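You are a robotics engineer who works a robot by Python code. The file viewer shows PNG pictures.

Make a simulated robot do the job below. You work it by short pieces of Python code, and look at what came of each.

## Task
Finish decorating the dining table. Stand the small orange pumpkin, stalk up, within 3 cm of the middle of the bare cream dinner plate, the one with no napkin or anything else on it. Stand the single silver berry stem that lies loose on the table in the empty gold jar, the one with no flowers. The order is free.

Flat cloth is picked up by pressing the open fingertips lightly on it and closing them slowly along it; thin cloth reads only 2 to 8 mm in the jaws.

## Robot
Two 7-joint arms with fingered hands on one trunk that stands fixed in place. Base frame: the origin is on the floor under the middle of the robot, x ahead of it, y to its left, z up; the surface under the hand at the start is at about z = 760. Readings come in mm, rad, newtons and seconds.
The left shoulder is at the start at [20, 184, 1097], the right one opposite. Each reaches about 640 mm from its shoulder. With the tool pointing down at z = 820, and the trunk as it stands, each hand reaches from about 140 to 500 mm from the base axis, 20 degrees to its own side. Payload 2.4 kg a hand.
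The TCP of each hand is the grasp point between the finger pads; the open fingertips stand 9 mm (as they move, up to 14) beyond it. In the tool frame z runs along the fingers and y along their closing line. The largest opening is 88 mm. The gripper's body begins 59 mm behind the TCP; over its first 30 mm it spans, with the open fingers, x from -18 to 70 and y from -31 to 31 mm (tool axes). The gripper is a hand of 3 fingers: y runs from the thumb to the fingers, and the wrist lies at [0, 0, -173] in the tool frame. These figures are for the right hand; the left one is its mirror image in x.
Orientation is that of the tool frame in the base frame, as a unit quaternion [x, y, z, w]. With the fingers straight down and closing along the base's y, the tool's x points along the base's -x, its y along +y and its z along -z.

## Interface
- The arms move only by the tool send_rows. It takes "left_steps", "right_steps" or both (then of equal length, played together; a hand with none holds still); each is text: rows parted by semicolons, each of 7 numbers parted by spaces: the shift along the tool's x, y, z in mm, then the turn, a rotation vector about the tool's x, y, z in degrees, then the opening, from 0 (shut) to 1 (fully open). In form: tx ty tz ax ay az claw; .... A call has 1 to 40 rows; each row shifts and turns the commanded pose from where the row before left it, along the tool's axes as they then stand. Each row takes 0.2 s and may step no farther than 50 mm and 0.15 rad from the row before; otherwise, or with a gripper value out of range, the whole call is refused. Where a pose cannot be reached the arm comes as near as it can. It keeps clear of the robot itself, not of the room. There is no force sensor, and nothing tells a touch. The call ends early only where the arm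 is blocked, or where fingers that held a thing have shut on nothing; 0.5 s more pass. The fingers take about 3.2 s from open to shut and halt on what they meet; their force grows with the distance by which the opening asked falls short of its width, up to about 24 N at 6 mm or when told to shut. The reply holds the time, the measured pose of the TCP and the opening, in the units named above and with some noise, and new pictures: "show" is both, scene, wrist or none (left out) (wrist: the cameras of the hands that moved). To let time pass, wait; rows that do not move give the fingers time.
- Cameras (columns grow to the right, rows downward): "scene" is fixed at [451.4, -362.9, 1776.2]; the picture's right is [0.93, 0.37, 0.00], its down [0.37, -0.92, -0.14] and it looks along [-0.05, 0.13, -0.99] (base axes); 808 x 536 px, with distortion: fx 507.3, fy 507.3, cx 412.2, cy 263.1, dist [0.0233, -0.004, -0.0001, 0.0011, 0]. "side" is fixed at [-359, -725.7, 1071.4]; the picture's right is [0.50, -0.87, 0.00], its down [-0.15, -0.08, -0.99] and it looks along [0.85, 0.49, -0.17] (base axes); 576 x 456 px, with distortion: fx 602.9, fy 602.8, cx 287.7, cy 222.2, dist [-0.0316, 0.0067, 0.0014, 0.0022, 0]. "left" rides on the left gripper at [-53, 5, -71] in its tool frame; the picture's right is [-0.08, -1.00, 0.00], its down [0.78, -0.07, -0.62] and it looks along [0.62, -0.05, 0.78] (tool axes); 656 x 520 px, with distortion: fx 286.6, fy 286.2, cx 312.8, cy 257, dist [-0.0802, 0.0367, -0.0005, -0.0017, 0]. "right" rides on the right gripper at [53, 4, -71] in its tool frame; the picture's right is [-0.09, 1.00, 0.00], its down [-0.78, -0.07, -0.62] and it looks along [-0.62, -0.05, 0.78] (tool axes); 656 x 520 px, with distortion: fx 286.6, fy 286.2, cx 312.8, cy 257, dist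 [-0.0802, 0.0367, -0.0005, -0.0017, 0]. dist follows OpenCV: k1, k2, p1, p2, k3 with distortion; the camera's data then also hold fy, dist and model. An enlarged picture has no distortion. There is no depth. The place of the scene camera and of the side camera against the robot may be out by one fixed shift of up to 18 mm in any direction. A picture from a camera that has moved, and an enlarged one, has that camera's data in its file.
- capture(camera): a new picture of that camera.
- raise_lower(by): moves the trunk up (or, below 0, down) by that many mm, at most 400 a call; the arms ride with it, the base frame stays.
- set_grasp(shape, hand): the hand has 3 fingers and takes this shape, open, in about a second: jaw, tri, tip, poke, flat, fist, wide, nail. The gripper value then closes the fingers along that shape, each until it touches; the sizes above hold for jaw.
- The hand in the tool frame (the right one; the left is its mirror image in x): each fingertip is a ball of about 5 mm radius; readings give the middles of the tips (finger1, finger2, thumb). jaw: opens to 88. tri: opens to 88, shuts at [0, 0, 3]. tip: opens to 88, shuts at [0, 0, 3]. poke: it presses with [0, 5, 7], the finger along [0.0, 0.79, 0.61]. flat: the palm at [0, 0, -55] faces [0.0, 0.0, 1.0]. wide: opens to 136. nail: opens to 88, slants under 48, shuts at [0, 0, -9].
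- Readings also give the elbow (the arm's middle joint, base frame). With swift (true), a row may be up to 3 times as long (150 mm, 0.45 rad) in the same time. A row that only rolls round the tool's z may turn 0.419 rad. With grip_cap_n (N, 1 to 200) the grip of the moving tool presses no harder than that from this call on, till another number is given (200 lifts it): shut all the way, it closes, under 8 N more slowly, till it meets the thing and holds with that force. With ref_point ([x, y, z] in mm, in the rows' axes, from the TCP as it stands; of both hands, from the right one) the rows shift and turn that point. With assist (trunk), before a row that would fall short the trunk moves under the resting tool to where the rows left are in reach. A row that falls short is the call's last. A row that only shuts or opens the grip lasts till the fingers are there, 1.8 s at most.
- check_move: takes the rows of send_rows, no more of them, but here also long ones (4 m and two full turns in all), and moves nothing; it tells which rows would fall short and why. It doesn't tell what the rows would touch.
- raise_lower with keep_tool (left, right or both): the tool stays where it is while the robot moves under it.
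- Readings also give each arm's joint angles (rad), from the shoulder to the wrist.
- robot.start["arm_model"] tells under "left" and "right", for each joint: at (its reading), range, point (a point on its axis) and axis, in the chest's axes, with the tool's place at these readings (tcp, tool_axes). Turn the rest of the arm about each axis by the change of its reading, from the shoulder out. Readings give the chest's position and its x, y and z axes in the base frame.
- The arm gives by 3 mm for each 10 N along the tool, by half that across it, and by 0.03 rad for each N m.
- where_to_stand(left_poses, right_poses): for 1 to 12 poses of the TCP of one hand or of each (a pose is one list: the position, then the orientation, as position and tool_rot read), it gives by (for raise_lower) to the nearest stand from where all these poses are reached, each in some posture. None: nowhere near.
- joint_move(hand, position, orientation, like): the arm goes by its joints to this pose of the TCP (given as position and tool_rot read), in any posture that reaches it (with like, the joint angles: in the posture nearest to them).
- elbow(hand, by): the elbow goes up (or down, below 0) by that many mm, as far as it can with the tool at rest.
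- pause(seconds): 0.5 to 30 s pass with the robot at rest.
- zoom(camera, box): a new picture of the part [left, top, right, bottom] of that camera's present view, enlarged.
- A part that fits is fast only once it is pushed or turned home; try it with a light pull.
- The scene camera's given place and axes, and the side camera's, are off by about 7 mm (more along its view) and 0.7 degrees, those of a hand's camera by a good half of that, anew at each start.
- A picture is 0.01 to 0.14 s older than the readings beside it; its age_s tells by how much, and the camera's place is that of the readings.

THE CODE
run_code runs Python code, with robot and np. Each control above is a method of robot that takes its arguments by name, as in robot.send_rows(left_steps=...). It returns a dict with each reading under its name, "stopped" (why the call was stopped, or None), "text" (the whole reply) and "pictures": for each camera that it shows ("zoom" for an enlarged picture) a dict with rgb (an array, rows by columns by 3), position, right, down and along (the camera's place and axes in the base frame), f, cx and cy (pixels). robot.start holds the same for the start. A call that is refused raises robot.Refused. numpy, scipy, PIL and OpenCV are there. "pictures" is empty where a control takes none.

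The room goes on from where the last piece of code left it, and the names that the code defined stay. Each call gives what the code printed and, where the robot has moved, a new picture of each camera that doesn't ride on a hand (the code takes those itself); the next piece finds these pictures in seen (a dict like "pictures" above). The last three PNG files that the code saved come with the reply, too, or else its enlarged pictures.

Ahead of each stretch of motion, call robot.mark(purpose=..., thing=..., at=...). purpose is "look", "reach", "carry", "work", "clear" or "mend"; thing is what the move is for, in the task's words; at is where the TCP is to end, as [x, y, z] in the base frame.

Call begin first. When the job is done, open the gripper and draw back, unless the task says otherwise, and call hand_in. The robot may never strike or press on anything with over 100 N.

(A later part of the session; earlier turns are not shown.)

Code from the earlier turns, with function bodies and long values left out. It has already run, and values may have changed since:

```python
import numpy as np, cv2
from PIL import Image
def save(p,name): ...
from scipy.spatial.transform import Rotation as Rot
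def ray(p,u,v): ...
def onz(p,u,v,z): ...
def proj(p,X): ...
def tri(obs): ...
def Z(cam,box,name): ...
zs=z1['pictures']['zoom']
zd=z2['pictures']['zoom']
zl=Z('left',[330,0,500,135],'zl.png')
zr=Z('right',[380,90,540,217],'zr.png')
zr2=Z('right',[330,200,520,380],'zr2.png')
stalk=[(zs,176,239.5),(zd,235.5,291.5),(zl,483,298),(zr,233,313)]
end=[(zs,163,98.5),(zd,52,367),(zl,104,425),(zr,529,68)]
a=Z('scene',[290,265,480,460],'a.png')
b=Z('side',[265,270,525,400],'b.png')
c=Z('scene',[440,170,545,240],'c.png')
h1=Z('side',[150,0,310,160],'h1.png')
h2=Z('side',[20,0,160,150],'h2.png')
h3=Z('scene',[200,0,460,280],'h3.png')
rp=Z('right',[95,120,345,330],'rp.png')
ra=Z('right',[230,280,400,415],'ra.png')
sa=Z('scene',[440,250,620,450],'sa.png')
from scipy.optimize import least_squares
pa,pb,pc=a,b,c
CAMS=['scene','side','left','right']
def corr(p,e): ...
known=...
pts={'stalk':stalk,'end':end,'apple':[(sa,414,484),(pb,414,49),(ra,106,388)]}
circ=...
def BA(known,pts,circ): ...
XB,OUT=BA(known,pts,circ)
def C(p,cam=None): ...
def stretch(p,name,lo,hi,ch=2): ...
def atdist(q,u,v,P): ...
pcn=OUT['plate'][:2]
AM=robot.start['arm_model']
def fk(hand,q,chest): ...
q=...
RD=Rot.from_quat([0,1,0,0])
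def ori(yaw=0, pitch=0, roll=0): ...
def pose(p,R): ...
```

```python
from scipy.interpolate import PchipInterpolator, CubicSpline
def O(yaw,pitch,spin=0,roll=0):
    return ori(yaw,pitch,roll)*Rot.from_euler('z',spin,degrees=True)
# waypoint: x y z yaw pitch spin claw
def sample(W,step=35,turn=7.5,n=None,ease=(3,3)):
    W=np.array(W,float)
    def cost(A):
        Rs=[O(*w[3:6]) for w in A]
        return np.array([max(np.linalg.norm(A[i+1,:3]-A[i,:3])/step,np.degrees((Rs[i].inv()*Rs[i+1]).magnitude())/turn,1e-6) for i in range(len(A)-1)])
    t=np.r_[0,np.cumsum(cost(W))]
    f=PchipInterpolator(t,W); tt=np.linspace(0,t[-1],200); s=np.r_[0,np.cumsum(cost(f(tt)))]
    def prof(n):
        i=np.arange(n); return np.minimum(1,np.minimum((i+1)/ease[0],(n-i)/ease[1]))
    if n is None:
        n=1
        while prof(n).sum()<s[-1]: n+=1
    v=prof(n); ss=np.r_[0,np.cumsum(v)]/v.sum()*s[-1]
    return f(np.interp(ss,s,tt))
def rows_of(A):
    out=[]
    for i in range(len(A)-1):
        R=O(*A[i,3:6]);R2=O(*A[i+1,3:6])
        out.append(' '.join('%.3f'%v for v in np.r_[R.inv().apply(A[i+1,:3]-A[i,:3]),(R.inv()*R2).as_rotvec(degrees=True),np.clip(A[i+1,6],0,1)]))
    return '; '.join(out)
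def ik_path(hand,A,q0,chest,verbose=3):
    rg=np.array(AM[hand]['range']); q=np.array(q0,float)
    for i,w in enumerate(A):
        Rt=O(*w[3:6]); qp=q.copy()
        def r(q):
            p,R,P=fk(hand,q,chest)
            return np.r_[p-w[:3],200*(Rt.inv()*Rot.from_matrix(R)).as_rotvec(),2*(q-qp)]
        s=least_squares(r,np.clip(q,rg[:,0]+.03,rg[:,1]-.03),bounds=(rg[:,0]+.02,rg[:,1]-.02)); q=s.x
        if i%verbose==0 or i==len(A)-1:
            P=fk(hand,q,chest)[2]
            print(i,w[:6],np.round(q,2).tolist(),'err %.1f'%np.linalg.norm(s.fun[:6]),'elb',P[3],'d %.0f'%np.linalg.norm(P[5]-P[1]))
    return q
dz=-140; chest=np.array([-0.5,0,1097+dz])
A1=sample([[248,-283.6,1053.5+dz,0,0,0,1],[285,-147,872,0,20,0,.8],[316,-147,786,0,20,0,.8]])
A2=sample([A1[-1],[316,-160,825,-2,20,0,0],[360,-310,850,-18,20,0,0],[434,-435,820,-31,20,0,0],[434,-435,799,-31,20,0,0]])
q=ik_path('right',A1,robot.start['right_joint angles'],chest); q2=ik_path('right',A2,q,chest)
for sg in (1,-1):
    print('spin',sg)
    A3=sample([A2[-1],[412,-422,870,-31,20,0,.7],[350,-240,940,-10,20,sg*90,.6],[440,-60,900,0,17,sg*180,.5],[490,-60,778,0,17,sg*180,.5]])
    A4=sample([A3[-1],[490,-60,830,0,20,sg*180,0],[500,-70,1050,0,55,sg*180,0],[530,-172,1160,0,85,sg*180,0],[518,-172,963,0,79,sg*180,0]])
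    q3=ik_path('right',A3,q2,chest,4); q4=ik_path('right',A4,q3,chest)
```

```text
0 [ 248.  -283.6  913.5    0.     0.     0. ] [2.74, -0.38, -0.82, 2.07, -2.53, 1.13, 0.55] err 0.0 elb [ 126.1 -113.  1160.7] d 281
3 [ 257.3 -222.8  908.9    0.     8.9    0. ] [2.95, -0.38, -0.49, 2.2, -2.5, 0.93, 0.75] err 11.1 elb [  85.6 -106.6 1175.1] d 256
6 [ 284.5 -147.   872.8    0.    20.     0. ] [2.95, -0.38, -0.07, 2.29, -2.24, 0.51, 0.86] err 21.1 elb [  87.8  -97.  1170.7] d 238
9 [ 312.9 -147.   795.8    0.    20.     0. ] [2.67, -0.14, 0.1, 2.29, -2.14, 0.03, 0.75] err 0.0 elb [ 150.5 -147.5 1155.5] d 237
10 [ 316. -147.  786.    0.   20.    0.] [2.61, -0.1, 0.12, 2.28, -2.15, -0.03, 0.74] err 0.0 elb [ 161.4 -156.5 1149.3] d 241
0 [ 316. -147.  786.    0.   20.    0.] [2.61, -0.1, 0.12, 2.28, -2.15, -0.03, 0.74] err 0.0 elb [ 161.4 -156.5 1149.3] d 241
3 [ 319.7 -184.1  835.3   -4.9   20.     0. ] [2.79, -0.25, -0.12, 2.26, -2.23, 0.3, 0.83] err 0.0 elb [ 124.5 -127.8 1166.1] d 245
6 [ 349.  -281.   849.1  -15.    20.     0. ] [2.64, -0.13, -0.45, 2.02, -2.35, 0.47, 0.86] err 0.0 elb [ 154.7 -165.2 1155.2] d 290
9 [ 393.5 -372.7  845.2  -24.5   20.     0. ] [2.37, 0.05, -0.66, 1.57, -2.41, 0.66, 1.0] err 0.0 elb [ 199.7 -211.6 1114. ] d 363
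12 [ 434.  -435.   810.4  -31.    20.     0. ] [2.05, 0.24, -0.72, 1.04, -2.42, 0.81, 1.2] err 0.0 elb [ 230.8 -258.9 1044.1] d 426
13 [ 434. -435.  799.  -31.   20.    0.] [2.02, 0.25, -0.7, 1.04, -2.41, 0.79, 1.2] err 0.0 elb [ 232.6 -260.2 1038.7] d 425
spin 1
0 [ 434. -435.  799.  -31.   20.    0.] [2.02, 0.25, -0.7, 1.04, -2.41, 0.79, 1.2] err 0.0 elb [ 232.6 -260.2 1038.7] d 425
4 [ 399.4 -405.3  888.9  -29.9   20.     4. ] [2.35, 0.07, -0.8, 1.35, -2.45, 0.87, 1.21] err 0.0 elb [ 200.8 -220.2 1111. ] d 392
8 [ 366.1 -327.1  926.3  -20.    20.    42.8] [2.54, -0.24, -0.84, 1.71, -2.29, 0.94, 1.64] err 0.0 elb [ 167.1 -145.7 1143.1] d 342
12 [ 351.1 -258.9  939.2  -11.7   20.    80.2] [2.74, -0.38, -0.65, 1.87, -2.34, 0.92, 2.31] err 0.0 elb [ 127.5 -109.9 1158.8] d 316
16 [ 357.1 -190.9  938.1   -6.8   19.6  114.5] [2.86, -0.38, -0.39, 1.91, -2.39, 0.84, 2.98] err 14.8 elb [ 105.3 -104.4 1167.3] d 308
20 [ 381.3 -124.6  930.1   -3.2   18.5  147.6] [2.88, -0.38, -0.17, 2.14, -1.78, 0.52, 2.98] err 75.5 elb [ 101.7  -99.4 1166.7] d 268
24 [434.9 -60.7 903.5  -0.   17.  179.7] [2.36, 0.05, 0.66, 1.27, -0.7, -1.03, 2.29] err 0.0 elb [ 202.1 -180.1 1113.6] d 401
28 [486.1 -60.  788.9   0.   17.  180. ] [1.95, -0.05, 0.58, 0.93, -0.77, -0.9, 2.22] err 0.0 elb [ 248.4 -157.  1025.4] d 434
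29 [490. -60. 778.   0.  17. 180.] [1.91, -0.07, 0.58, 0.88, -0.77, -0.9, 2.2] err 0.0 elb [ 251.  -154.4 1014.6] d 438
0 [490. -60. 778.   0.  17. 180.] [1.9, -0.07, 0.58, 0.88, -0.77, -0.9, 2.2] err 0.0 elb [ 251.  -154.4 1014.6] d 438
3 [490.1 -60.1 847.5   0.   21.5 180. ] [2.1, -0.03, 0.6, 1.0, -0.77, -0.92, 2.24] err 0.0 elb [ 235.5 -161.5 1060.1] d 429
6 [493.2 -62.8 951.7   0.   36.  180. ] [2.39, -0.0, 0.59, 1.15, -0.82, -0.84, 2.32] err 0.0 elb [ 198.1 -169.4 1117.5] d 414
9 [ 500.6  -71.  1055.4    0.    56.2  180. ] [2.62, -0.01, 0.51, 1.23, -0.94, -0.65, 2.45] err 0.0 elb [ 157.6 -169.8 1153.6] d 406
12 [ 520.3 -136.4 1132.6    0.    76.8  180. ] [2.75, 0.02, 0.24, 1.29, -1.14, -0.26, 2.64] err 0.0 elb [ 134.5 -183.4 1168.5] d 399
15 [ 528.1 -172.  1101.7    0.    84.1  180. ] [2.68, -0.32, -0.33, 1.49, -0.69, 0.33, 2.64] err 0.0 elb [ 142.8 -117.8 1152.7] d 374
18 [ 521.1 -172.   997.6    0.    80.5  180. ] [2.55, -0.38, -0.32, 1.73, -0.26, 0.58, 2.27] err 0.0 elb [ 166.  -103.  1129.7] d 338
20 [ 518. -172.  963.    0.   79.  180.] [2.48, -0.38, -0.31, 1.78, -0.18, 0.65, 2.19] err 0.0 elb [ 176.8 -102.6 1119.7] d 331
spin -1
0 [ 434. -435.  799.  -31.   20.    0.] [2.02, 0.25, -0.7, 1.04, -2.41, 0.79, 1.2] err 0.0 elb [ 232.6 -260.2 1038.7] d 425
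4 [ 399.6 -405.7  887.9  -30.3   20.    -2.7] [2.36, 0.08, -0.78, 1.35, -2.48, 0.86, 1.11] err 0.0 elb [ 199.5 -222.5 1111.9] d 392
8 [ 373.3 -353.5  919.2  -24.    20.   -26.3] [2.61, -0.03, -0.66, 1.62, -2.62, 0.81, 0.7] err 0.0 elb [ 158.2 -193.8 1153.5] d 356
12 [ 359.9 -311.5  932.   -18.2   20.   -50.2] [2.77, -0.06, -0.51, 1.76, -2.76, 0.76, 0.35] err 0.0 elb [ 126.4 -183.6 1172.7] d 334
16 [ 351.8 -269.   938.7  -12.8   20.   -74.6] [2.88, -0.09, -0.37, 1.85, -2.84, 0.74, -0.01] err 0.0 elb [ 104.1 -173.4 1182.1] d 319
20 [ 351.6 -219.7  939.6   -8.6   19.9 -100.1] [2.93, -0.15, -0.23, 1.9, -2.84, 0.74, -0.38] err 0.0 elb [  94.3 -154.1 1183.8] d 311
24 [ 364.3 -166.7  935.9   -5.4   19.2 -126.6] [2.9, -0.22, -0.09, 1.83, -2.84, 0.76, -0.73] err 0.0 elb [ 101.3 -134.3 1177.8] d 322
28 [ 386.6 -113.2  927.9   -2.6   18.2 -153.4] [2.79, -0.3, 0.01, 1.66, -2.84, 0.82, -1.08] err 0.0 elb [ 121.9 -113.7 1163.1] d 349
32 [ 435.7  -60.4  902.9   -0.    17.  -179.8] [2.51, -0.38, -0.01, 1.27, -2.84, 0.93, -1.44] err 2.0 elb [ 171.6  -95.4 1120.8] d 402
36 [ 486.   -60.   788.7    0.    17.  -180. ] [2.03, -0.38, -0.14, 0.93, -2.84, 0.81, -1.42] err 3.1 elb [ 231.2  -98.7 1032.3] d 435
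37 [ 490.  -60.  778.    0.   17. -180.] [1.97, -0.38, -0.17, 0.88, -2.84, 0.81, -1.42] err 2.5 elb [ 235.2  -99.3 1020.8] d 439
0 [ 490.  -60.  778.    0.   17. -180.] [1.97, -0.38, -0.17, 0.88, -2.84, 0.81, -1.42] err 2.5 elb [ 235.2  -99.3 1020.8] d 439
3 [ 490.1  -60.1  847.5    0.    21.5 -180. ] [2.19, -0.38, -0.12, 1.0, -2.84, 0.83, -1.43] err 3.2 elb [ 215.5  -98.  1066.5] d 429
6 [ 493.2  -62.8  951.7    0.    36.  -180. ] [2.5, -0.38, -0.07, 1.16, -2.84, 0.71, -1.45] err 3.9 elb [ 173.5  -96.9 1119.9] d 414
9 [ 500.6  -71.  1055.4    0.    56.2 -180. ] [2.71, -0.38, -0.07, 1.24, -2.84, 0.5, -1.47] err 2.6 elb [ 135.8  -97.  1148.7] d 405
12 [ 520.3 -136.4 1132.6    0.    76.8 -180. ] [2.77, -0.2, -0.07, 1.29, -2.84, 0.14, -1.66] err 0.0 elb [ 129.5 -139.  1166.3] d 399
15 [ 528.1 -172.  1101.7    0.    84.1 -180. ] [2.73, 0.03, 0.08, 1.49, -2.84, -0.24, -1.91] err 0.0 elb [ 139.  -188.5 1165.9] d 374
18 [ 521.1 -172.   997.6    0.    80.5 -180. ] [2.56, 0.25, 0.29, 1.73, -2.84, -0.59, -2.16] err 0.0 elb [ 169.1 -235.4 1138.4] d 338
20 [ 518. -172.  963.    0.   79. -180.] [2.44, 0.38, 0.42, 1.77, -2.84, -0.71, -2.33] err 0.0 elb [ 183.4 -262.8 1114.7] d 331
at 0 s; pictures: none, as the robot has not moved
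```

```python
def chain(dz,sg):
    W=np.array([[248,-283.6,1053.5+dz,0,0,0,1],[285,-147,872,0,20,0,.8],[316,-147,786,0,20,0,.8],[316,-160,825,-2,20,0,0],[360,-310,850,-18,20,0,0],[434,-435,820,-31,20,0,0],[434,-435,799,-31,20,0,0],
    [412,-422,870,-31,20,0,.7],[380,-330,920,-20,20,sg*45,.6],[365,-240,940,-10,20,sg*90,.6],[380,-130,940,-5,20,sg*135,.6],[440,-60,900,0,17,sg*180,.5],[490,-60,778,0,17,sg*180,.5],[490,-60,830,0,20,sg*180,0],[500,-70,1050,0,55,sg*180,0],[530,-172,1160,0,85,sg*180,0],[518,-172,963,0,79,sg*180,0],[400,-172,1020,0,79,sg*180,0]],float)
    W[:,2]-=dz; W[:,6]=.6
    Lw=np.array([[275.5,-9.6,1065,0,0,0,1]]+[[290,170,1065,0,0,0,1]]*(len(W)-1),float)
    return robot.check_move(right_steps=rows_of(W),left_steps=rows_of(Lw))
for dz in (-100,-130):
    for sg in (1,-1):
        r=chain(dz,sg); print(dz,sg,r['text'],'\n')
print(r.keys())
```

```text
-100 1 right hand would fall short: row 10, 11, 12, 13, 14, 15 (row 10: joint 2, 7 at its end (1 is at the shoulder); short by 60.0 mm and 0.384 rad; another posture of the arm reaches the last pose; with assist the robot looks for a place from which the rows are in reach)
left fingertips at the last pose, as now bent (base frame): [[298.0, 219.0, 1062.0], [282.0, 219.0, 1062.0], [290.0, 120.0, 1062.0]]
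right fingertips at the last pose, as now bent (base frame): [[405.0, -221.0, 1127.0], [402.0, -221.0, 1111.0], [402.0, -122.0, 1120.0]] 

-100 -1 right hand would fall short: row 16 (row 16: joint 5, 7 at its end (1 is at the shoulder); short by 12.0 mm and 0.0 rad; another posture of the arm reaches the last pose; with assist the robot looks for a place from which the rows are in reach)
left fingertips at the last pose, as now bent (base frame): [[298.0, 219.0, 1062.0], [282.0, 219.0, 1062.0], [290.0, 120.0, 1062.0]]
right fingertips at the last pose, as now bent (base frame): [[405.0, -221.0, 1127.0], [402.0, -221.0, 1111.0], [402.0, -122.0, 1120.0]] 

-130 1 right hand would fall short: row 1, 10, 11, 12, 13, 14, 15, 17 (row 1: joint 1, 2 at its end (1 is at the shoulder); short by 66.0 mm and 0.157 rad; another posture of the arm reaches the last pose; with assist the robot looks for a place from which the rows are in reach)
left fingertips at the last pose, as now bent (base frame): [[298.0, 219.0, 1062.0], [282.0, 219.0, 1062.0], [290.0, 120.0, 1062.0]]
right fingertips at the last pose, as now bent (base frame): [[405.0, -221.0, 1157.0], [402.0, -221.0, 1141.0], [402.0, -122.0, 1150.0]] 

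-130 -1 right hand would fall short: row 1 (row 1: joint 1, 2 at its end (1 is at the shoulder); short by 66.0 mm and 0.157 rad; another posture of the arm reaches the last pose; with assist the robot looks for a place from which the rows are in reach)
left fingertips at the last pose, as now bent (base frame): [[298.0, 219.0, 1062.0], [282.0, 219.0, 1062.0], [290.0, 120.0, 1062.0]]
right fingertips at the last pose, as now bent (base frame): [[405.0, -221.0, 1157.0], [402.0, -221.0, 1141.0], [402.0, -122.0, 1150.0]] 

dict_keys(['stopped', 'text', 'right hand would fall short', 'left fingertips at the last pose, as now bent (base frame)', 'right fingertips at the last pose, as now bent (base frame)', 'pictures'])
at 0 s; pictures: scene, side
```

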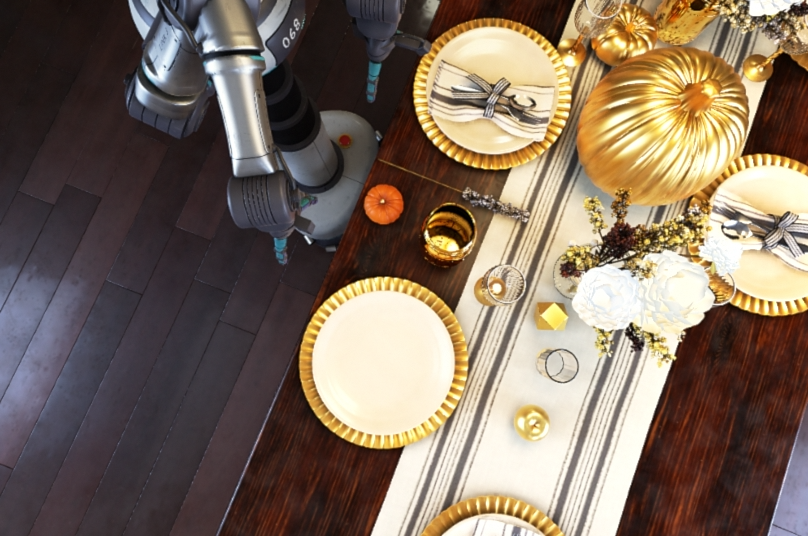

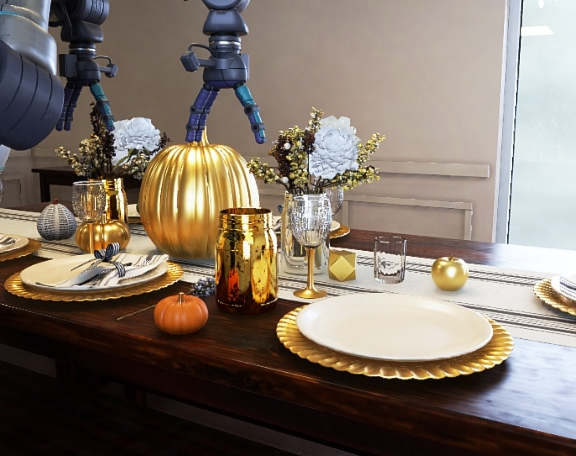

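```python
def chain(dz,yw,sg=-1):
    u=np.array([np.cos(np.radians(yw)),np.sin(np.radians(yw))]);J=np.array([459,-172])
    W=np.array([[248,-283.6,1053.5+dz,0,0,0,1],[292,-150,872,0,16,0,.8],[316,-147,786,0,20,0,.8],[316,-160,825,-2,20,0,0],[360,-310,850,-18,20,0,0],[434,-435,820,-31,20,0,0],[434,-435,799,-31,20,0,0],
    [412,-422,870,-31,20,0,.7],[380,-330,920,-20,20,sg*45,.6],[365,-240,940,-10,20,sg*90,.6],[380,-130,940,-5,20,sg*135,.6],[440,-60,900,0,17,sg*180,.5],[490,-60,778,0,17,sg*180,.5],[490,-60,830,0,20,sg*180,0],[500,-70,1050,yw*.3,50,sg*180,0],[*(J+70*u),1160,yw,85,sg*180,0],[*(J+65*u),1060,yw,82,sg*180,0],[*(J+59*u),963,yw,79,sg*180,0],[*(J-30*u),1000,yw,75,sg*180,0]],float)
    W[:,2]-=dz; W[:,6]=.6
    Lw=np.array([[275.5,-9.6,1065,0,0,0,1]]+[[290,150,1065,0,0,0,1]]*(len(W)-1),float)
    return robot.check_move(right_steps=rows_of(W),left_steps=rows_of(Lw))
for dz in (-100,):
    for yw in (-30,-20,-10,0,10,20,30):
        r=chain(dz,yw); print(dz,yw,r['text'].split('\n')[0])
f1=Z('side',[230,95,400,310],'f1.png'); f2=Z('scene',[520,160,760,380],'f2.png'); f1['cam']='side'; f2['cam']='scene'
```

```text
-100 -30 right hand would fall short: row 14, 15, 16, 17, 18 (row 14: joint 2, 5 at its end (1 is at the shoulder); short by 177.0 mm and 0.436 rad; the last pose is in reach with the trunk moved by -150.0 mm; with assist the robot looks for a place from which the rows are in reach)
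-100 -20 right hand would fall short: row 14, 15, 16 (row 14: joint 2, 5 at its end (1 is at the shoulder); short by 154.0 mm and 0.367 rad; another posture of the arm reaches the last pose; with assist the robot looks for a place from which the rows are in reach)
-100 -10 right hand would fall short: row 14 (row 14: joint 2, 5 at its end (1 is at the shoulder); short by 76.0 mm and 0.192 rad; another posture of the arm reaches the last pose; with assist the robot looks for a place from which the rows are in reach)
-100 0 right hand would fall short: row 17 (row 17: joint 5 at its end (1 is at the shoulder); short by 11.0 mm and 0.0 rad; another posture of the arm reaches the last pose; with assist the robot looks for a place from which the rows are in reach)
-100 10 right hand would fall short: row 17 (row 17: joint 5, 7 at its end (1 is at the shoulder); short by 26.0 mm and 0.0 rad; another posture of the arm reaches the last pose; with assist the robot looks for a place from which the rows are in reach)
-100 20 right hand would fall short: row 17, 18 (row 17: joint 5, 7 at its end (1 is at the shoulder); short by 42.0 mm and 0.017 rad; another posture of the arm reaches the last pose; with assist the robot looks for a place from which the rows are in reach)
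-100 30 right hand would fall short: row 17, 18 (row 17: joint 5, 7 at its end (1 is at the shoulder); short by 62.0 mm and 0.035 rad; another posture of the arm reaches the last pose; with assist the robot looks for a place from which the rows are in reach)
at 0 s; pictures: scene, side, f1.png, f2.png
```

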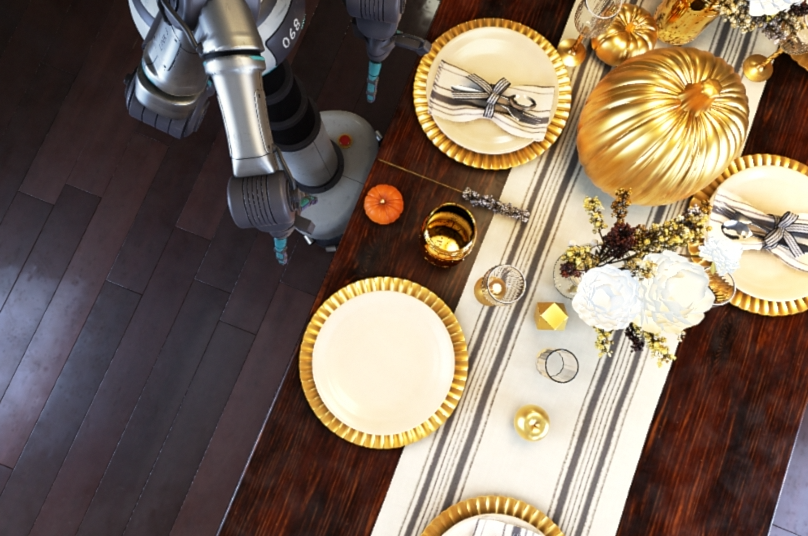

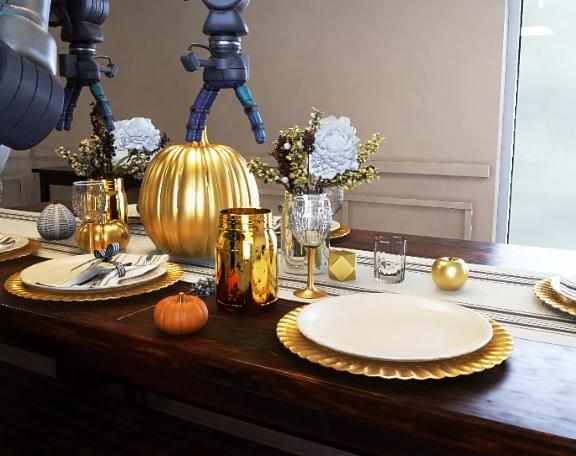

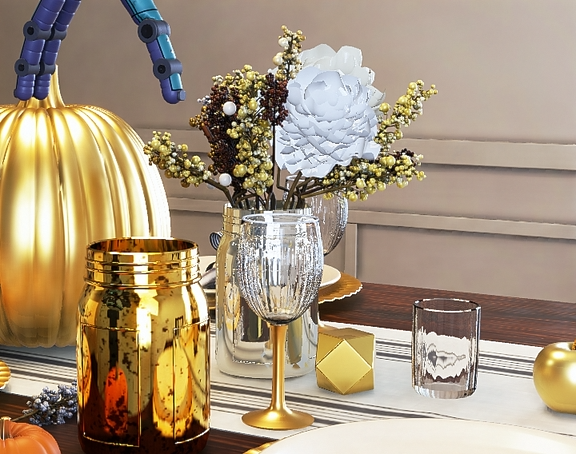

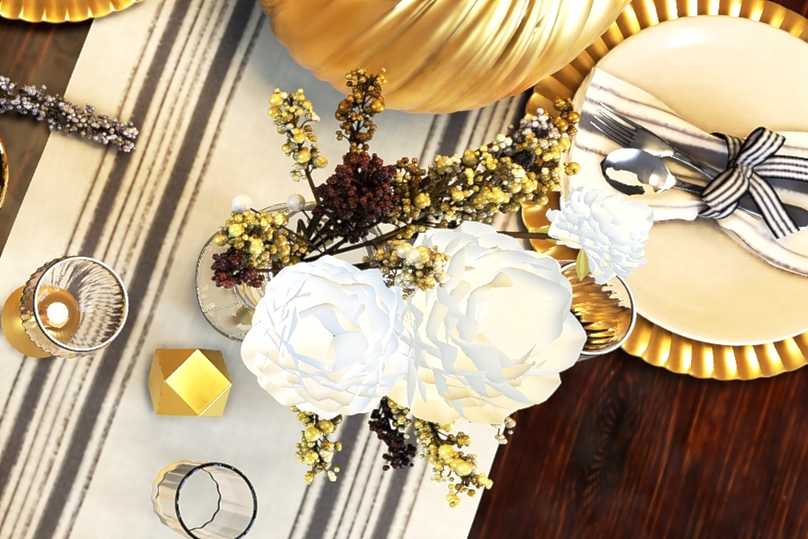

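```python
print('sprig',tri([(C(f2),225,268),(C(f1),277,75)]),tri([(C(f2),285,95),(C(f1),150,145)]),tri([(C(f2),241,204),(C(f1),225,180)]),tri([(C(f2),250,232),(C(f1),250,70)]))
def swivel(P):
    ax=P[5]-P[1];ax/=np.linalg.norm(ax); up=np.array([0,0,1.])-ax*ax[2];up/=np.linalg.norm(up); out=np.cross(ax,up)
    e=P[3]-P[1]; return np.degrees(np.arctan2(e@out,e@up))
def ik_sw(w,sw,q0,chest,hand='right'):
    Rt=O(*w[3:6])
    def r(q):
        p,R,P=fk(hand,q,chest); return np.r_[p-w[:3],200*(Rt.inv()*Rot.from_matrix(R)).as_rotvec(),swivel(P)-sw,0.01*(q-q0)]
    return least_squares(r,q0).x
dz=-110; chest=np.array([-0.5,0,1097+dz])
q0=np.array(robot.start['right_joint angles']); print('sw0',swivel(fk('right',q0,chest)[2]))
wpre=np.array([284,-147,874,0,20,0,.8])
q=q0
for sw in range(-20,91,10):
    q=ik_sw(wpre,sw,q,chest); print(sw,np.round(q,2).tolist(),fk('right',q,chest)[2][3])
    if sw in (30,50,70):
        print('   path',[np.round(fk('right',q0+(q-q0)*t,chest)[0]).tolist() for t in np.linspace(0,1,7)])
    if sw==60: q60=q.copy()
A1=sample([wpre,[316,-147,786,0,20,0,.8]])
q=ik_path('right',A1,q60,chest); q2=ik_path('right',A2,q,chest,4); q3=ik_path('right',A3,q2,chest,6); q4=ik_path('right',A4,q3,chest)
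```

```text
sprig (array([ 636. , -192.9, 1052.6]), [array([-0.4,  0.7,  0.1]), array([ 0.4, -0.7, -0.1])]) (array([648.9, -53.6, 985.1]), [array([ 0.5, -0.8, -0.2]), array([-0.5,  0.8,  0.2])]) (array([ 655. , -128.1,  955.9]), [array([-1.1,  2. ,  0.3]), array([ 1.1, -2. , -0.3])]) (array([ 640.6, -166. , 1056.3]), [array([ 0.7, -1.2, -0.1]), array([-0.7,  1.2,  0.1])])
sw0 -38.709385095016565
-20 [2.96, -0.35, 0.03, 2.41, -2.1, 0.33, 0.76] [  84.9 -101.3 1203.4]
-10 [2.95, -0.19, 0.1, 2.41, -2.57, 0.21, 1.19] [  88.9 -135.6 1212.3]
0 [2.93, -0.04, 0.18, 2.41, -3.48, 0.19, 2.07] [  94.5 -170.6 1215.4]
10 [2.9, 0.12, 0.25, 2.41, -4.09, 0.29, 2.65] [ 101.6 -205.4 1212.3]
20 [2.85, 0.27, 0.34, 2.41, -4.35, 0.44, 2.87] [ 109.8 -238.9 1203.4]
30 [2.79, 0.41, 0.43, 2.41, -4.48, 0.6, 2.97] [ 119.  -270.1 1188.7]
   path [[247.0, -283.0, 944.0], [210.0, -282.0, 908.0], [191.0, -282.0, 884.0], [196.0, -276.0, 866.0], [221.0, -254.0, 852.0], [255.0, -210.0, 852.0], [284.0, -147.0, 874.0]]
40 [2.7, 0.55, 0.55, 2.41, -4.57, 0.76, 3.02] [ 128.8 -297.9 1168.8]
50 [2.59, 0.68, 0.69, 2.41, -4.64, 0.93, 3.04] [ 139.  -321.7 1144.3]
   path [[247.0, -283.0, 944.0], [199.0, -270.0, 897.0], [169.0, -263.0, 872.0], [167.0, -257.0, 853.0], [192.0, -238.0, 838.0], [236.0, -199.0, 839.0], [284.0, -147.0, 874.0]]
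60 [2.44, 0.79, 0.86, 2.41, -4.69, 1.1, 3.05] [ 149.3 -340.6 1115.9]
70 [2.25, 0.88, 1.08, 2.41, -4.74, 1.26, 3.05] [ 159.3 -354.1 1084.5]
   path [[247.0, -283.0, 944.0], [187.0, -253.0, 885.0], [145.0, -237.0, 862.0], [138.0, -230.0, 844.0], [165.0, -213.0, 826.0], [218.0, -178.0, 828.0], [284.0, -147.0, 874.0]]
80 [2.01, 0.94, 1.35, 2.41, -4.79, 1.43, 3.04] [ 168.8 -361.7 1051. ]
90 [1.74, 0.95, 1.64, 2.41, -4.84, 1.6, 3.03] [ 177.4 -363.3 1016.5]
0 [ 284. -147.  874.    0.   20.    0.] [2.95, -0.14, 0.13, 2.41, -2.84, 0.18, 1.46] err 0.1 elb [  90.6 -147.3 1214. ] d 215
3 [ 305.3 -147.   815.3    0.    20.     0. ] [2.63, -0.12, 0.12, 2.33, -2.84, -0.06, 1.44] err 0.0 elb [ 157.3 -153.  1181.8] d 230
5 [ 316. -147.  786.    0.   20.    0.] [2.48, -0.11, 0.12, 2.26, -2.84, -0.14, 1.43] err 0.0 elb [ 185.2 -155.5 1159. ] d 244
0 [ 316. -147.  786.    0.   20.    0.] [2.48, -0.11, 0.12, 2.26, -2.84, -0.14, 1.43] err 0.0 elb [ 185.2 -155.5 1159. ] d 244
4 [ 328.1 -216.4  842.3   -8.4   20.     0. ] [2.68, -0.01, -0.11, 2.22, -2.84, 0.12, 1.34] err 0.0 elb [ 148.5 -185.5 1190.2] d 252
8 [ 376.4 -343.4  848.5  -21.5   20.     0. ] [2.5, 0.19, -0.4, 1.77, -2.84, 0.38, 1.27] err 0.0 elb [ 177.7 -239.4 1159.7] d 333
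12 [ 434.  -435.   810.4  -31.    20.     0. ] [2.06, 0.39, -0.44, 1.04, -2.81, 0.67, 1.39] err 0.0 elb [ 222.3 -284.5 1068.7] d 426
13 [ 434. -435.  799.  -31.   20.    0.] [2.03, 0.39, -0.42, 1.03, -2.81, 0.64, 1.38] err 0.0 elb [ 224.2 -285.8 1062. ] d 426
0 [ 434. -435.  799.  -31.   20.    0.] [2.03, 0.39, -0.42, 1.03, -2.81, 0.64, 1.38] err 0.0 elb [ 224.2 -285.8 1062. ] d 426
6 [ 383.2 -376.4  908.4  -27.1   20.   -14.5] [2.55, 0.16, -0.53, 1.57, -2.84, 0.65, 1.08] err 0.0 elb [ 167.7 -234.5 1169.8] d 362
12 [ 359.9 -311.5  932.   -18.2   20.   -50.2] [2.75, 0.02, -0.44, 1.83, -2.84, 0.62, 0.41] err 0.0 elb [ 131.3 -199.5 1199.6] d 323
18 [ 350.1 -245.7  939.9  -10.5   20.   -87.1] [2.87, -0.09, -0.28, 1.96, -2.84, 0.61, -0.21] err 0.0 elb [ 108.2 -170.8 1210.4] d 300
24 [ 364.3 -166.7  935.9   -5.4   19.2 -126.6] [2.84, -0.21, -0.07, 1.9, -2.84, 0.63, -0.73] err 0.0 elb [ 112.8 -137.2 1203.9] d 310
30 [ 403.2  -86.3  920.8   -1.3   17.6 -166.8] [2.66, -0.35, 0.04, 1.59, -2.84, 0.75, -1.26] err 0.0 elb [ 147.3 -101.9 1173.6] d 360
36 [ 486.   -60.   788.7    0.    17.  -180. ] [1.95, -0.38, -0.16, 0.92, -2.84, 0.75, -1.42] err 3.8 elb [ 236.7  -99.  1045. ] d 436
37 [ 490.  -60.  778.    0.   17. -180.] [1.89, -0.38, -0.18, 0.85, -2.84, 0.76, -1.41] err 3.0 elb [ 240.   -99.7 1032. ] d 441
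0 [ 490.  -60.  778.    0.   17. -180.] [1.89, -0.38, -0.18, 0.85, -2.84, 0.76, -1.41] err 3.0 elb [ 240.   -99.7 1032. ] d 441
3 [ 490.1  -60.1  847.5    0.    21.5 -180. ] [2.14, -0.38, -0.11, 1.03, -2.84, 0.74, -1.44] err 4.5 elb [ 221.4  -97.9 1085.1] d 426
6 [ 493.2  -62.8  951.7    0.    36.  -180. ] [2.47, -0.38, -0.04, 1.25, -2.84, 0.59, -1.46] err 5.2 elb [ 177.9  -96.3 1145.3] d 404
9 [ 500.6  -71.  1055.4    0.    56.2 -180. ] [2.7, -0.38, -0.03, 1.36, -2.84, 0.37, -1.48] err 3.7 elb [ 137.   -96.1 1177.6] d 391
12 [ 520.3 -136.4 1132.6    0.    76.8 -180. ] [2.76, -0.19, -0.03, 1.42, -2.84, 0.01, -1.68] err 0.0 elb [ 130.7 -141.1 1196. ] d 384
15 [ 528.1 -172.  1101.7    0.    84.1 -180. ] [2.69, 0.09, 0.15, 1.57, -2.84, -0.37, -1.98] err 0.0 elb [ 147.2 -201.7 1190.3] d 362
18 [ 521.1 -172.   997.6    0.    80.5 -180. ] [2.4, 0.44, 0.5, 1.76, -2.84, -0.74, -2.42] err 0.1 elb [ 186.1 -275.2 1134.9] d 334
20 [ 518. -172.  963.    0.   79. -180.] [2.0, 0.73, 1.03, 1.78, -2.84, -0.9, -2.93] err 2.2 elb [ 200.4 -327.1 1055.8] d 330
at 0 s; pictures: none, as the robot has not moved
```

```python
from scipy.optimize import brentq
J=OUT['jar'][:2].copy(); E0=OUT['end'].copy(); D0=np.array([597.3,-58.5,776.])-E0; D0/=np.linalg.norm(D0)
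def stem_grasp(s,yaw,pitch,z=778):
    sp=brentq(lambda sp:O(yaw,pitch,sp).apply([0,1,0])@D0,-200,-130); P=E0+s*D0; P[2]=z
    return np.r_[P,yaw,pitch,sp,.45]
def stem_final(g,yaw,spin,lean,off=43,zb=768):
    R=O(*g[3:6]); dt=R.inv().apply(D0); et=R.inv().apply(E0-g[:3])
    pit=brentq(lambda p:O(yaw,p,spin).apply(dt)[2]-np.cos(np.radians(lean)),50,105)
    R=O(yaw,pit,spin); d=R.apply(dt); u=d[:2]/np.linalg.norm(d[:2]); B=np.r_[J-off*u,zb]
    return np.r_[B-R.apply(et),yaw,pit,spin,0],d,B
for dz in (-100,-120):
  chest=np.array([-0.5,0,1097+dz])
  g=stem_grasp(228,18,19); fin,d,B=stem_final(g,-8,-166,27); print(g,fin,d*100,B,B+329*d)
  top=fin.copy(); top[:3]+=np.r_[(J-B[:2])*.3,180]; top[3]=-2
  W=np.array([[248,-283.6,1053.5+dz,0,0,0,1],[295,-150,868,4,14,0,.8],[316,-147,786,4,20,0,.8],[316,-160,825,2,20,0,0],[360,-310,850,-15,20,0,0],[434,-435,820,-28,20,0,0],[434,-435,799,-28,20,0,0],
    [412,-422,870,-28,20,0,.7],[380,-330,915,-15,20,-40,.6],[360,-240,930,0,20,-80,.6],[375,-130,930,12,20,-122,.6],[450,-68,900,*g[3:]],g,g+[0,0,50,2,3,0,0],[505,-85,1040,18,50,-165,0],top,(top+fin)/2,fin,fin+[-90,13,30,0,0,0,.5]],float)
  q=np.array(robot.start['right_joint angles'])
  if dz==-120:
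    for i in range(len(W)-1):
        import io,contextlib
        f=io.StringIO()
        with contextlib.redirect_stdout(f): q=ik_path('right',sample(W[i:i+2]),q,chest,100)
        print(f.getvalue().strip().split('\n')[-1])
  W2=W.copy();W2[:,2]-=dz;W2[:,6]=.6
  Lw=np.array([[275.5,-9.6,1065,0,0,0,1]]+[[290,150,1065,0,0,0,1]]*(len(W)-1),float)
  print(dz,robot.check_move(right_steps=rows_of(W2),left_steps=rows_of(Lw))['text'])
```

```text
[ 496.4  -59.5  778.    18.    19.  -161.6    0.5] [ 504.8 -209.   971.9   -8.    85.  -166.     0. ] [ 35.6 -28.2  89.1] [ 425.2 -145.   768. ] [ 542.3 -237.7 1061.1]
-100 right hand would fall short: row 17, 18 (row 17: joint 5 at its end (1 is at the shoulder); short by 49.0 mm and 0.017 rad; another posture of the arm reaches the last pose; with assist the robot looks for a place from which the rows are in reach)
left fingertips at the last pose, as now bent (base frame): [[298.0, 199.0, 1062.0], [282.0, 199.0, 1062.0], [290.0, 100.0, 1062.0]]
right fingertips at the last pose, as now bent (base frame): [[411.0, -246.0, 1098.0], [410.0, -242.0, 1082.0], [425.0, -149.0, 1114.0]]
[ 496.4  -59.5  778.    18.    19.  -161.6    0.5] [ 504.8 -209.   971.9   -8.    85.  -166.     0. ] [ 35.6 -28.2  89.1] [ 425.2 -145.   768. ] [ 542.3 -237.7 1061.1]
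7 [ 295. -150.  868.    4.   14.    0.] [2.89, -0.38, -0.06, 2.26, -2.3, 0.53, 0.87] err 0.0 elb [  99.5  -96.8 1186.5] d 243
5 [ 316. -147.  786.    4.   20.    0.] [2.51, 0.01, 0.16, 2.27, -2.3, -0.16, 0.75] err 0.0 elb [ 181.1 -182.7 1155.3] d 242
3 [ 316. -160.  825.    2.   20.    0.] [2.69, -0.12, 0.04, 2.29, -2.27, 0.08, 0.78] err 0.0 elb [ 145.5 -155.5 1180.1] d 239
7 [ 360. -310.  850.  -15.   20.    0.] [2.55, 0.0, -0.47, 1.92, -2.39, 0.42, 0.83] err 0.0 elb [ 171.4 -197.1 1163.2] d 306
7 [ 434. -435.  820.  -28.   20.    0.] [2.04, 0.27, -0.67, 1.04, -2.44, 0.78, 1.15] err 0.0 elb [ 230.1 -264.5 1060.9] d 426
2 [ 434. -435.  799.  -28.   20.    0.] [1.99, 0.29, -0.64, 1.04, -2.42, 0.74, 1.13] err 0.0 elb [ 233.1 -267.2 1049.9] d 426
5 [ 412. -422.  870.  -28.   20.    0.] [2.25, 0.18, -0.73, 1.25, -2.47, 0.8, 1.11] err 0.0 elb [ 212.5 -245.1 1107.1] d 404
9 [ 380. -330.  915.  -15.   20.  -40.] [2.64, 0.04, -0.5, 1.69, -2.72, 0.68, 0.42] err 0.0 elb [ 154.1 -207.5 1175.1] d 345
10 [ 360. -240.  930.    0.   20.  -80.] [2.84, -0.03, -0.25, 1.91, -2.84, 0.63, -0.26] err 0.0 elb [ 113.5 -184.  1198.6] d 309
10 [ 375. -130.  930.   12.   20. -122.] [2.82, -0.16, 0.03, 1.83, -2.84, 0.65, -0.87] err 0.0 elb [ 118.5 -144.3 1192.7] d 322
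9 [ 450.   -68.   900.    18.    19.  -161.6] [2.43, -0.28, 0.03, 1.29, -2.84, 0.81, -1.49] err 0.0 elb [ 188.  -116.4 1134.7] d 399
6 [ 496.4  -59.5  778.    18.    19.  -161.6] [1.92, -0.31, -0.09, 0.88, -2.84, 0.71, -1.47] err 0.0 elb [ 242.6 -113.3 1031.5] d 438
4 [ 496.4  -59.5  828.    20.    22.  -161.6] [2.09, -0.29, -0.03, 1.0, -2.83, 0.71, -1.53] err 0.0 elb [ 231.1 -116.6 1069. ] d 429
9 [ 505.  -85. 1040.   18.   50. -165.] [2.62, -0.11, 0.09, 1.25, -2.79, 0.52, -1.69] err 0.0 elb [ 159.3 -154.8 1170.7] d 404
8 [ 514.9 -217.  1151.9   -2.    85.  -166. ] [2.81, 0.14, 0.05, 1.48, -2.83, -0.16, -1.78] err 0.0 elb [ 121.7 -215.4 1192.7] d 376
5 [ 509.8 -213.  1061.9   -5.    85.  -166. ] [2.69, 0.26, 0.18, 1.76, -2.84, -0.58, -1.88] err 0.0 elb [ 143.3 -240.3 1175.6] d 334
5 [ 504.8 -209.   971.9   -8.    85.  -166. ] [2.42, 0.4, 0.38, 1.86, -2.84, -0.96, -2.04] err 8.0 elb [ 185.2 -268.5 1129.7] d 317
5 [ 414.8 -196.  1001.9   -8.    85.  -166. ] [2.67, 0.62, 0.45, 2.34, -2.8, -1.2, -2.19] err 0.0 elb [ 131.3 -313.  1146.9] d 229
-120 right hand would fall short: row 17, 18 (row 17: joint 5 at its end (1 is at the shoulder); short by 25.0 mm and 0.017 rad; another posture of the arm reaches the last pose; with assist the robot looks for a place from which the rows are in reach)
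left fingertips at the last pose, as now bent (base frame): [[298.0, 199.0, 1062.0], [282.0, 199.0, 1062.0], [290.0, 100.0, 1062.0]]
right fingertips at the last pose, as now bent (base frame): [[411.0, -246.0, 1118.0], [410.0, -242.0, 1102.0], [425.0, -149.0, 1134.0]]
at 0 s; pictures: scene, side
```

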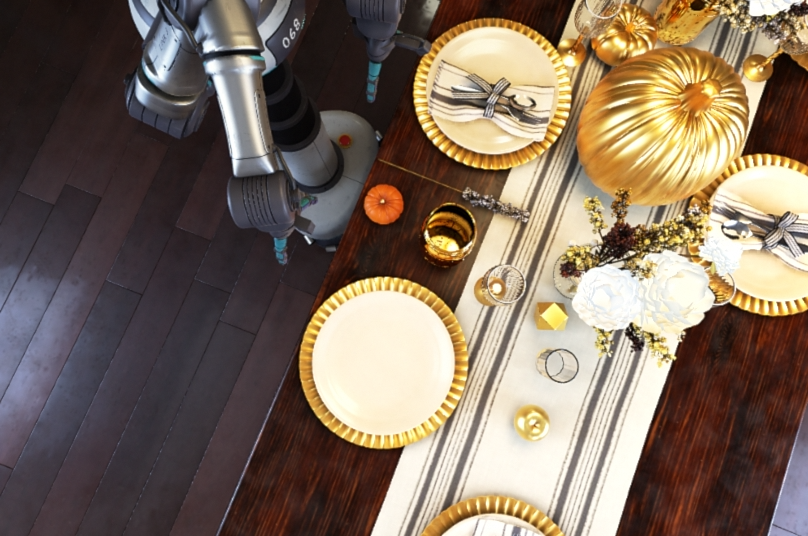

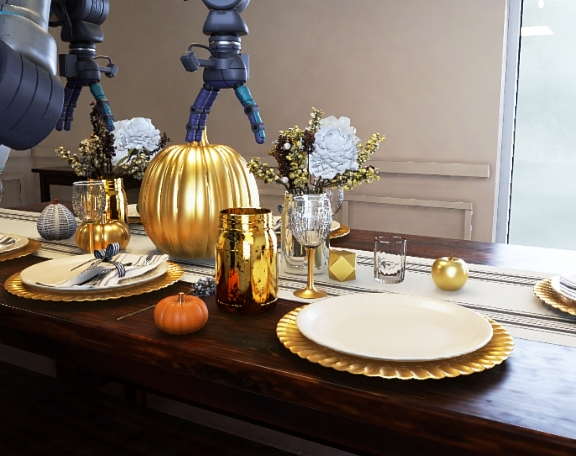

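```python
def ikW(W,q,chest,pr=True):
    for i in range(len(W)-1):
        f=io.StringIO()
        with contextlib.redirect_stdout(f): q=ik_path('right',sample(W[i:i+2]),q,chest,100)
        if pr: print(f.getvalue().strip().split('\n')[-1])
    return q
dz=-120; chest=np.array([-0.5,0,1097+dz])
for yw,sp in ((-15,-170),(-22,-170),(-30,-170),(-30,-185)):
    fin,d,B=stem_final(g,yw,sp,27)
    top=fin.copy(); top[:3]+=np.r_[(J-B[:2])*.3,180]; top[3]=yw*.4
    W[-4:]=[top,(top+fin)/2,fin,fin+[-90*np.cos(np.radians(yw)),-90*np.sin(np.radians(yw)),30,0,0,0,.5]]
    W2=W.copy();W2[:,2]-=dz;W2[:,6]=.6
    print(yw,sp,fin,robot.check_move(right_steps=rows_of(W2),left_steps=rows_of(Lw))['text'].split('\n')[0])
wpre=np.array([288,-149,880,4,16,0,.8])
for sw in (0,10,20):
    qf=ik_sw(wpre,sw,np.array([2.85,0.2,0.3,2.3,-0.6,-0.5,-0.8]),chest); print(sw,np.round(qf,2).tolist(),[np.round(fk('right',q0+(qf-q0)*t,chest)[0]).tolist() for t in np.linspace(0,1,7)])
qa=ikW(W[:8],q0,chest,False)
for sw in (-20,0,20):
    qf=ik_sw(W[11],sw,np.array([2.36,0.05,0.66,1.27,-0.7,-1.03,2.29]),chest); print(sw,np.round(qf,2).tolist(),[np.round(fk('right',qa+(qf-qa)*t,chest)[0]).tolist() for t in np.linspace(0,1,7)])
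```

```text
-15 -170 [ 506.2 -207.   971.9  -15.    83.1 -170.     0. ] every row is in reach
-22 -170 [ 501.5 -212.5  971.9  -22.    83.1 -170.     0. ] every row is in reach
-30 -170 [ 495.4 -218.   971.9  -30.    83.1 -170.     0. ] every row is in reach
-30 -185 [ 514.7 -190.9  971.9  -30.    81.7 -185.     0. ] every row is in reach
0 [2.96, -0.03, 0.14, 2.31, -0.06, -0.36, -1.45] [[247.0, -283.0, 934.0], [317.0, -258.0, 924.0], [365.0, -243.0, 930.0], [384.0, -238.0, 932.0], [375.0, -229.0, 920.0], [341.0, -202.0, 897.0], [288.0, -149.0, 880.0]]
10 [2.93, 0.13, 0.22, 2.31, -0.51, -0.41, -1.03] [[247.0, -283.0, 934.0], [309.0, -261.0, 916.0], [352.0, -242.0, 912.0], [373.0, -229.0, 910.0], [368.0, -214.0, 902.0], [339.0, -189.0, 888.0], [288.0, -149.0, 880.0]]
20 [2.89, 0.27, 0.31, 2.31, -0.83, -0.51, -0.74] [[247.0, -283.0, 934.0], [303.0, -263.0, 908.0], [344.0, -242.0, 897.0], [364.0, -224.0, 891.0], [361.0, -205.0, 886.0], [335.0, -180.0, 880.0], [288.0, -149.0, 880.0]]
-20 [2.43, -0.37, -0.09, 1.29, 0.5, -0.84, 1.53] [[412.0, -422.0, 870.0], [502.0, -372.0, 921.0], [546.0, -337.0, 972.0], [553.0, -308.0, 991.0], [536.0, -262.0, 970.0], [502.0, -182.0, 929.0], [450.0, -68.0, 900.0]]
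0 [2.42, -0.17, 0.19, 1.29, 0.03, -0.79, 1.82] [[412.0, -422.0, 870.0], [497.0, -367.0, 907.0], [544.0, -325.0, 948.0], [558.0, -290.0, 966.0], [546.0, -243.0, 952.0], [511.0, -169.0, 921.0], [450.0, -68.0, 900.0]]
20 [2.36, 0.02, 0.47, 1.29, -0.45, -0.83, 2.11] [[412.0, -422.0, 870.0], [494.0, -364.0, 891.0], [541.0, -317.0, 921.0], [558.0, -275.0, 935.0], [549.0, -226.0, 928.0], [514.0, -156.0, 909.0], [450.0, -68.0, 900.0]]
at 0 s; pictures: scene, side
```

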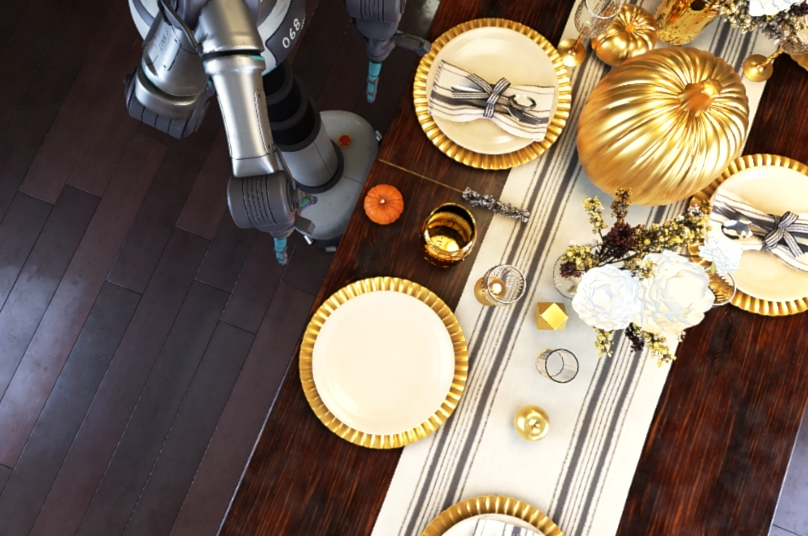

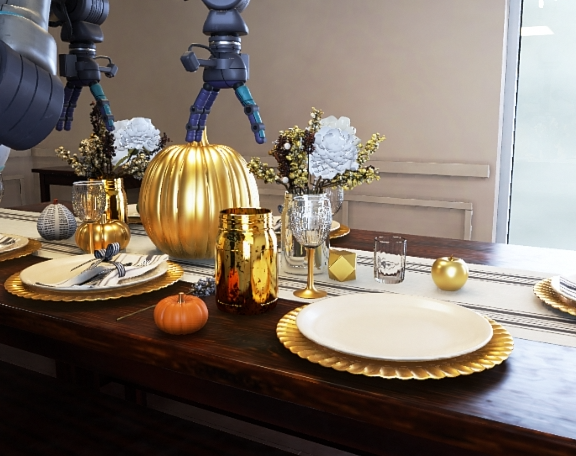

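```python
def rot_params(R,ref):
    s=least_squares(lambda x:(O(*x).inv()*R).as_rotvec(),ref); return s.x
def show(r,h='right'):
    print('stopped',r['stopped'],'t',r['time_s'],'pos',r[h+'_position'],'w',r[h+'_grip_width'],'tips',r[h+'_fingertips'],'q',r[h+'_joint angles'],'elb',r[h+'_elbow'],'chest',r['chest position'])
robot.mark(purpose='reach',thing='small orange pumpkin',at=[316,-147,786])
r=robot.set_grasp(shape='wide',hand='right'); show(r)
r=robot.raise_lower(by=-120); show(r); show(r,'left')
cur=np.r_[r['right_position'],0,0,0,1]; curL=np.r_[r['left_position'],0,0,0,1]
A=sample([cur,[295,-150,868,4,14,0,.8]])
AL=sample([curL,[280,115,curL[2],0,0,0,1]],n=len(A)-1)
ck=robot.check_move(right_steps=rows_of(A),left_steps=rows_of(AL))['text']; print(ck)
if ck.startswith('every row'):
    r=robot.send_rows(right_steps=rows_of(A),left_steps=rows_of(AL),show='wrist'); show(r); cur=A[-1].copy()
    R1=r['pictures']['right']; R1['cam']='right'; save(R1,'R1.png')
    print((O(*cur[3:6]).inv()*Rot.from_quat(r['right_tool_rot'])).as_rotvec(degrees=True))
```

```text
stopped None t 0.9 pos [248.3, -283.6, 1053.4] w 131.0 tips [[7.7, 68.0, -9.4], [-7.5, 67.8, -8.7], [-0.1, -73.3, -14.5]] q [2.709, -0.41, -0.859, 2.072, -2.492, 1.159, 0.508] elb [130.3, -108.9, 1297.9] chest [-0.9, -0.4, 1097.2]
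stopped None t 2.9 pos [247.5, -283.7, 933.7] w 135.9 tips [[7.9, 72.9, -14.3], [-8.6, 73.7, -14.5], [0.2, -73.2, -15.7]] q [2.712, -0.407, -0.857, 2.07, -2.496, 1.157, 0.511] elb [130.6, -106.0, 1175.0] chest [0.5, 0.0, 977.6]
stopped None t 2.9 pos [275.3, -9.8, 944.8] w 87.9 tips [[-8.8, 48.5, 3.1], [7.8, 49.3, 2.8], [0.7, -49.7, 2.7]] q [2.25, 0.183, 1.37, 1.651, 2.231, 1.477, -0.204] elb [206.4, 204.7, 1121.8] chest [0.5, 0.0, 977.6]
every row is in reach
left fingertips at the last pose, as now bent (base frame): [[288.0, 164.0, 942.0], [272.0, 164.0, 942.0], [280.0, 65.0, 942.0]]
right fingertips at the last pose, as now bent (base frame): [[279.0, -78.0, 880.0], [294.0, -77.0, 883.0], [297.0, -223.0, 883.0]]
stopped None t 4.8 pos [294.9, -150.7, 867.8] w 108.7 tips [[7.6, 58.8, -1.6], [-7.9, 57.7, -1.8], [0.5, -60.4, -3.6]] q [2.897, -0.349, -0.044, 2.267, -2.358, 0.501, 0.913] elb [100.6, -105.7, 1187.7] chest [0.4, 0.1, 977.7]
[ 0.  -0.  -0.2]
at 5 s; pictures: scene, side, R1.png
```

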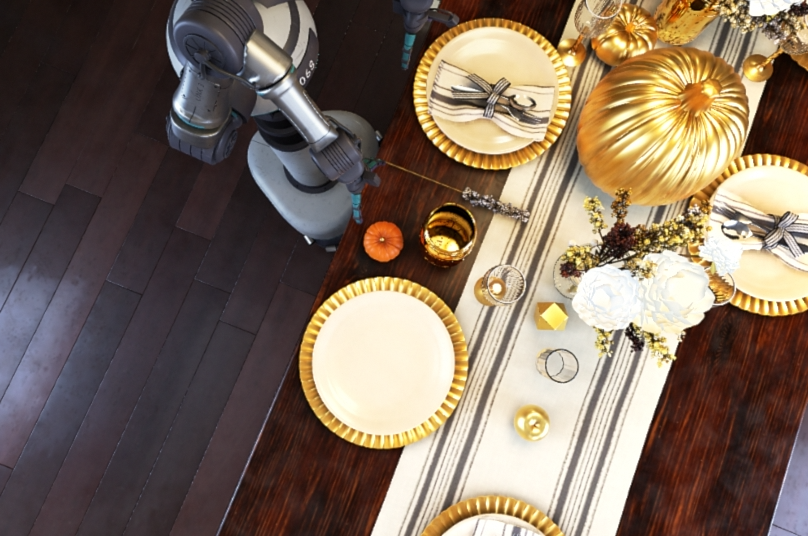

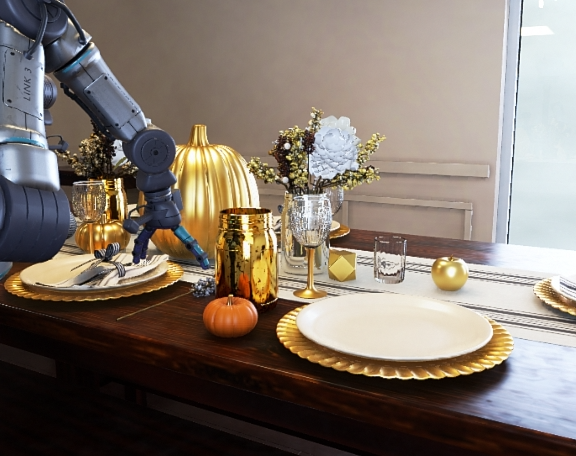

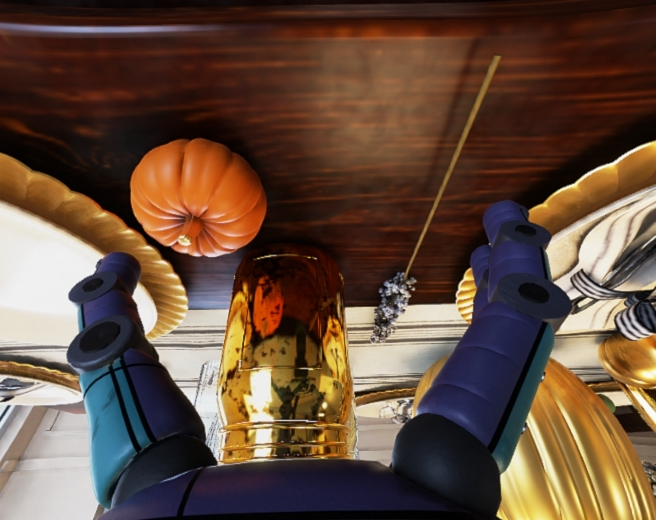

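```python
def ZZ(cam,box,name):
    p=Z(cam,box,name); p['cam']=cam; return p
s1=ZZ('scene',[350,130,550,290],'s1.png'); d1=ZZ('side',[100,190,300,350],'d1.png'); w1=ZZ('right',[110,120,290,270],'w1.png')
```

```text
at 5 s; pictures: s1.png, d1.png, w1.png
```

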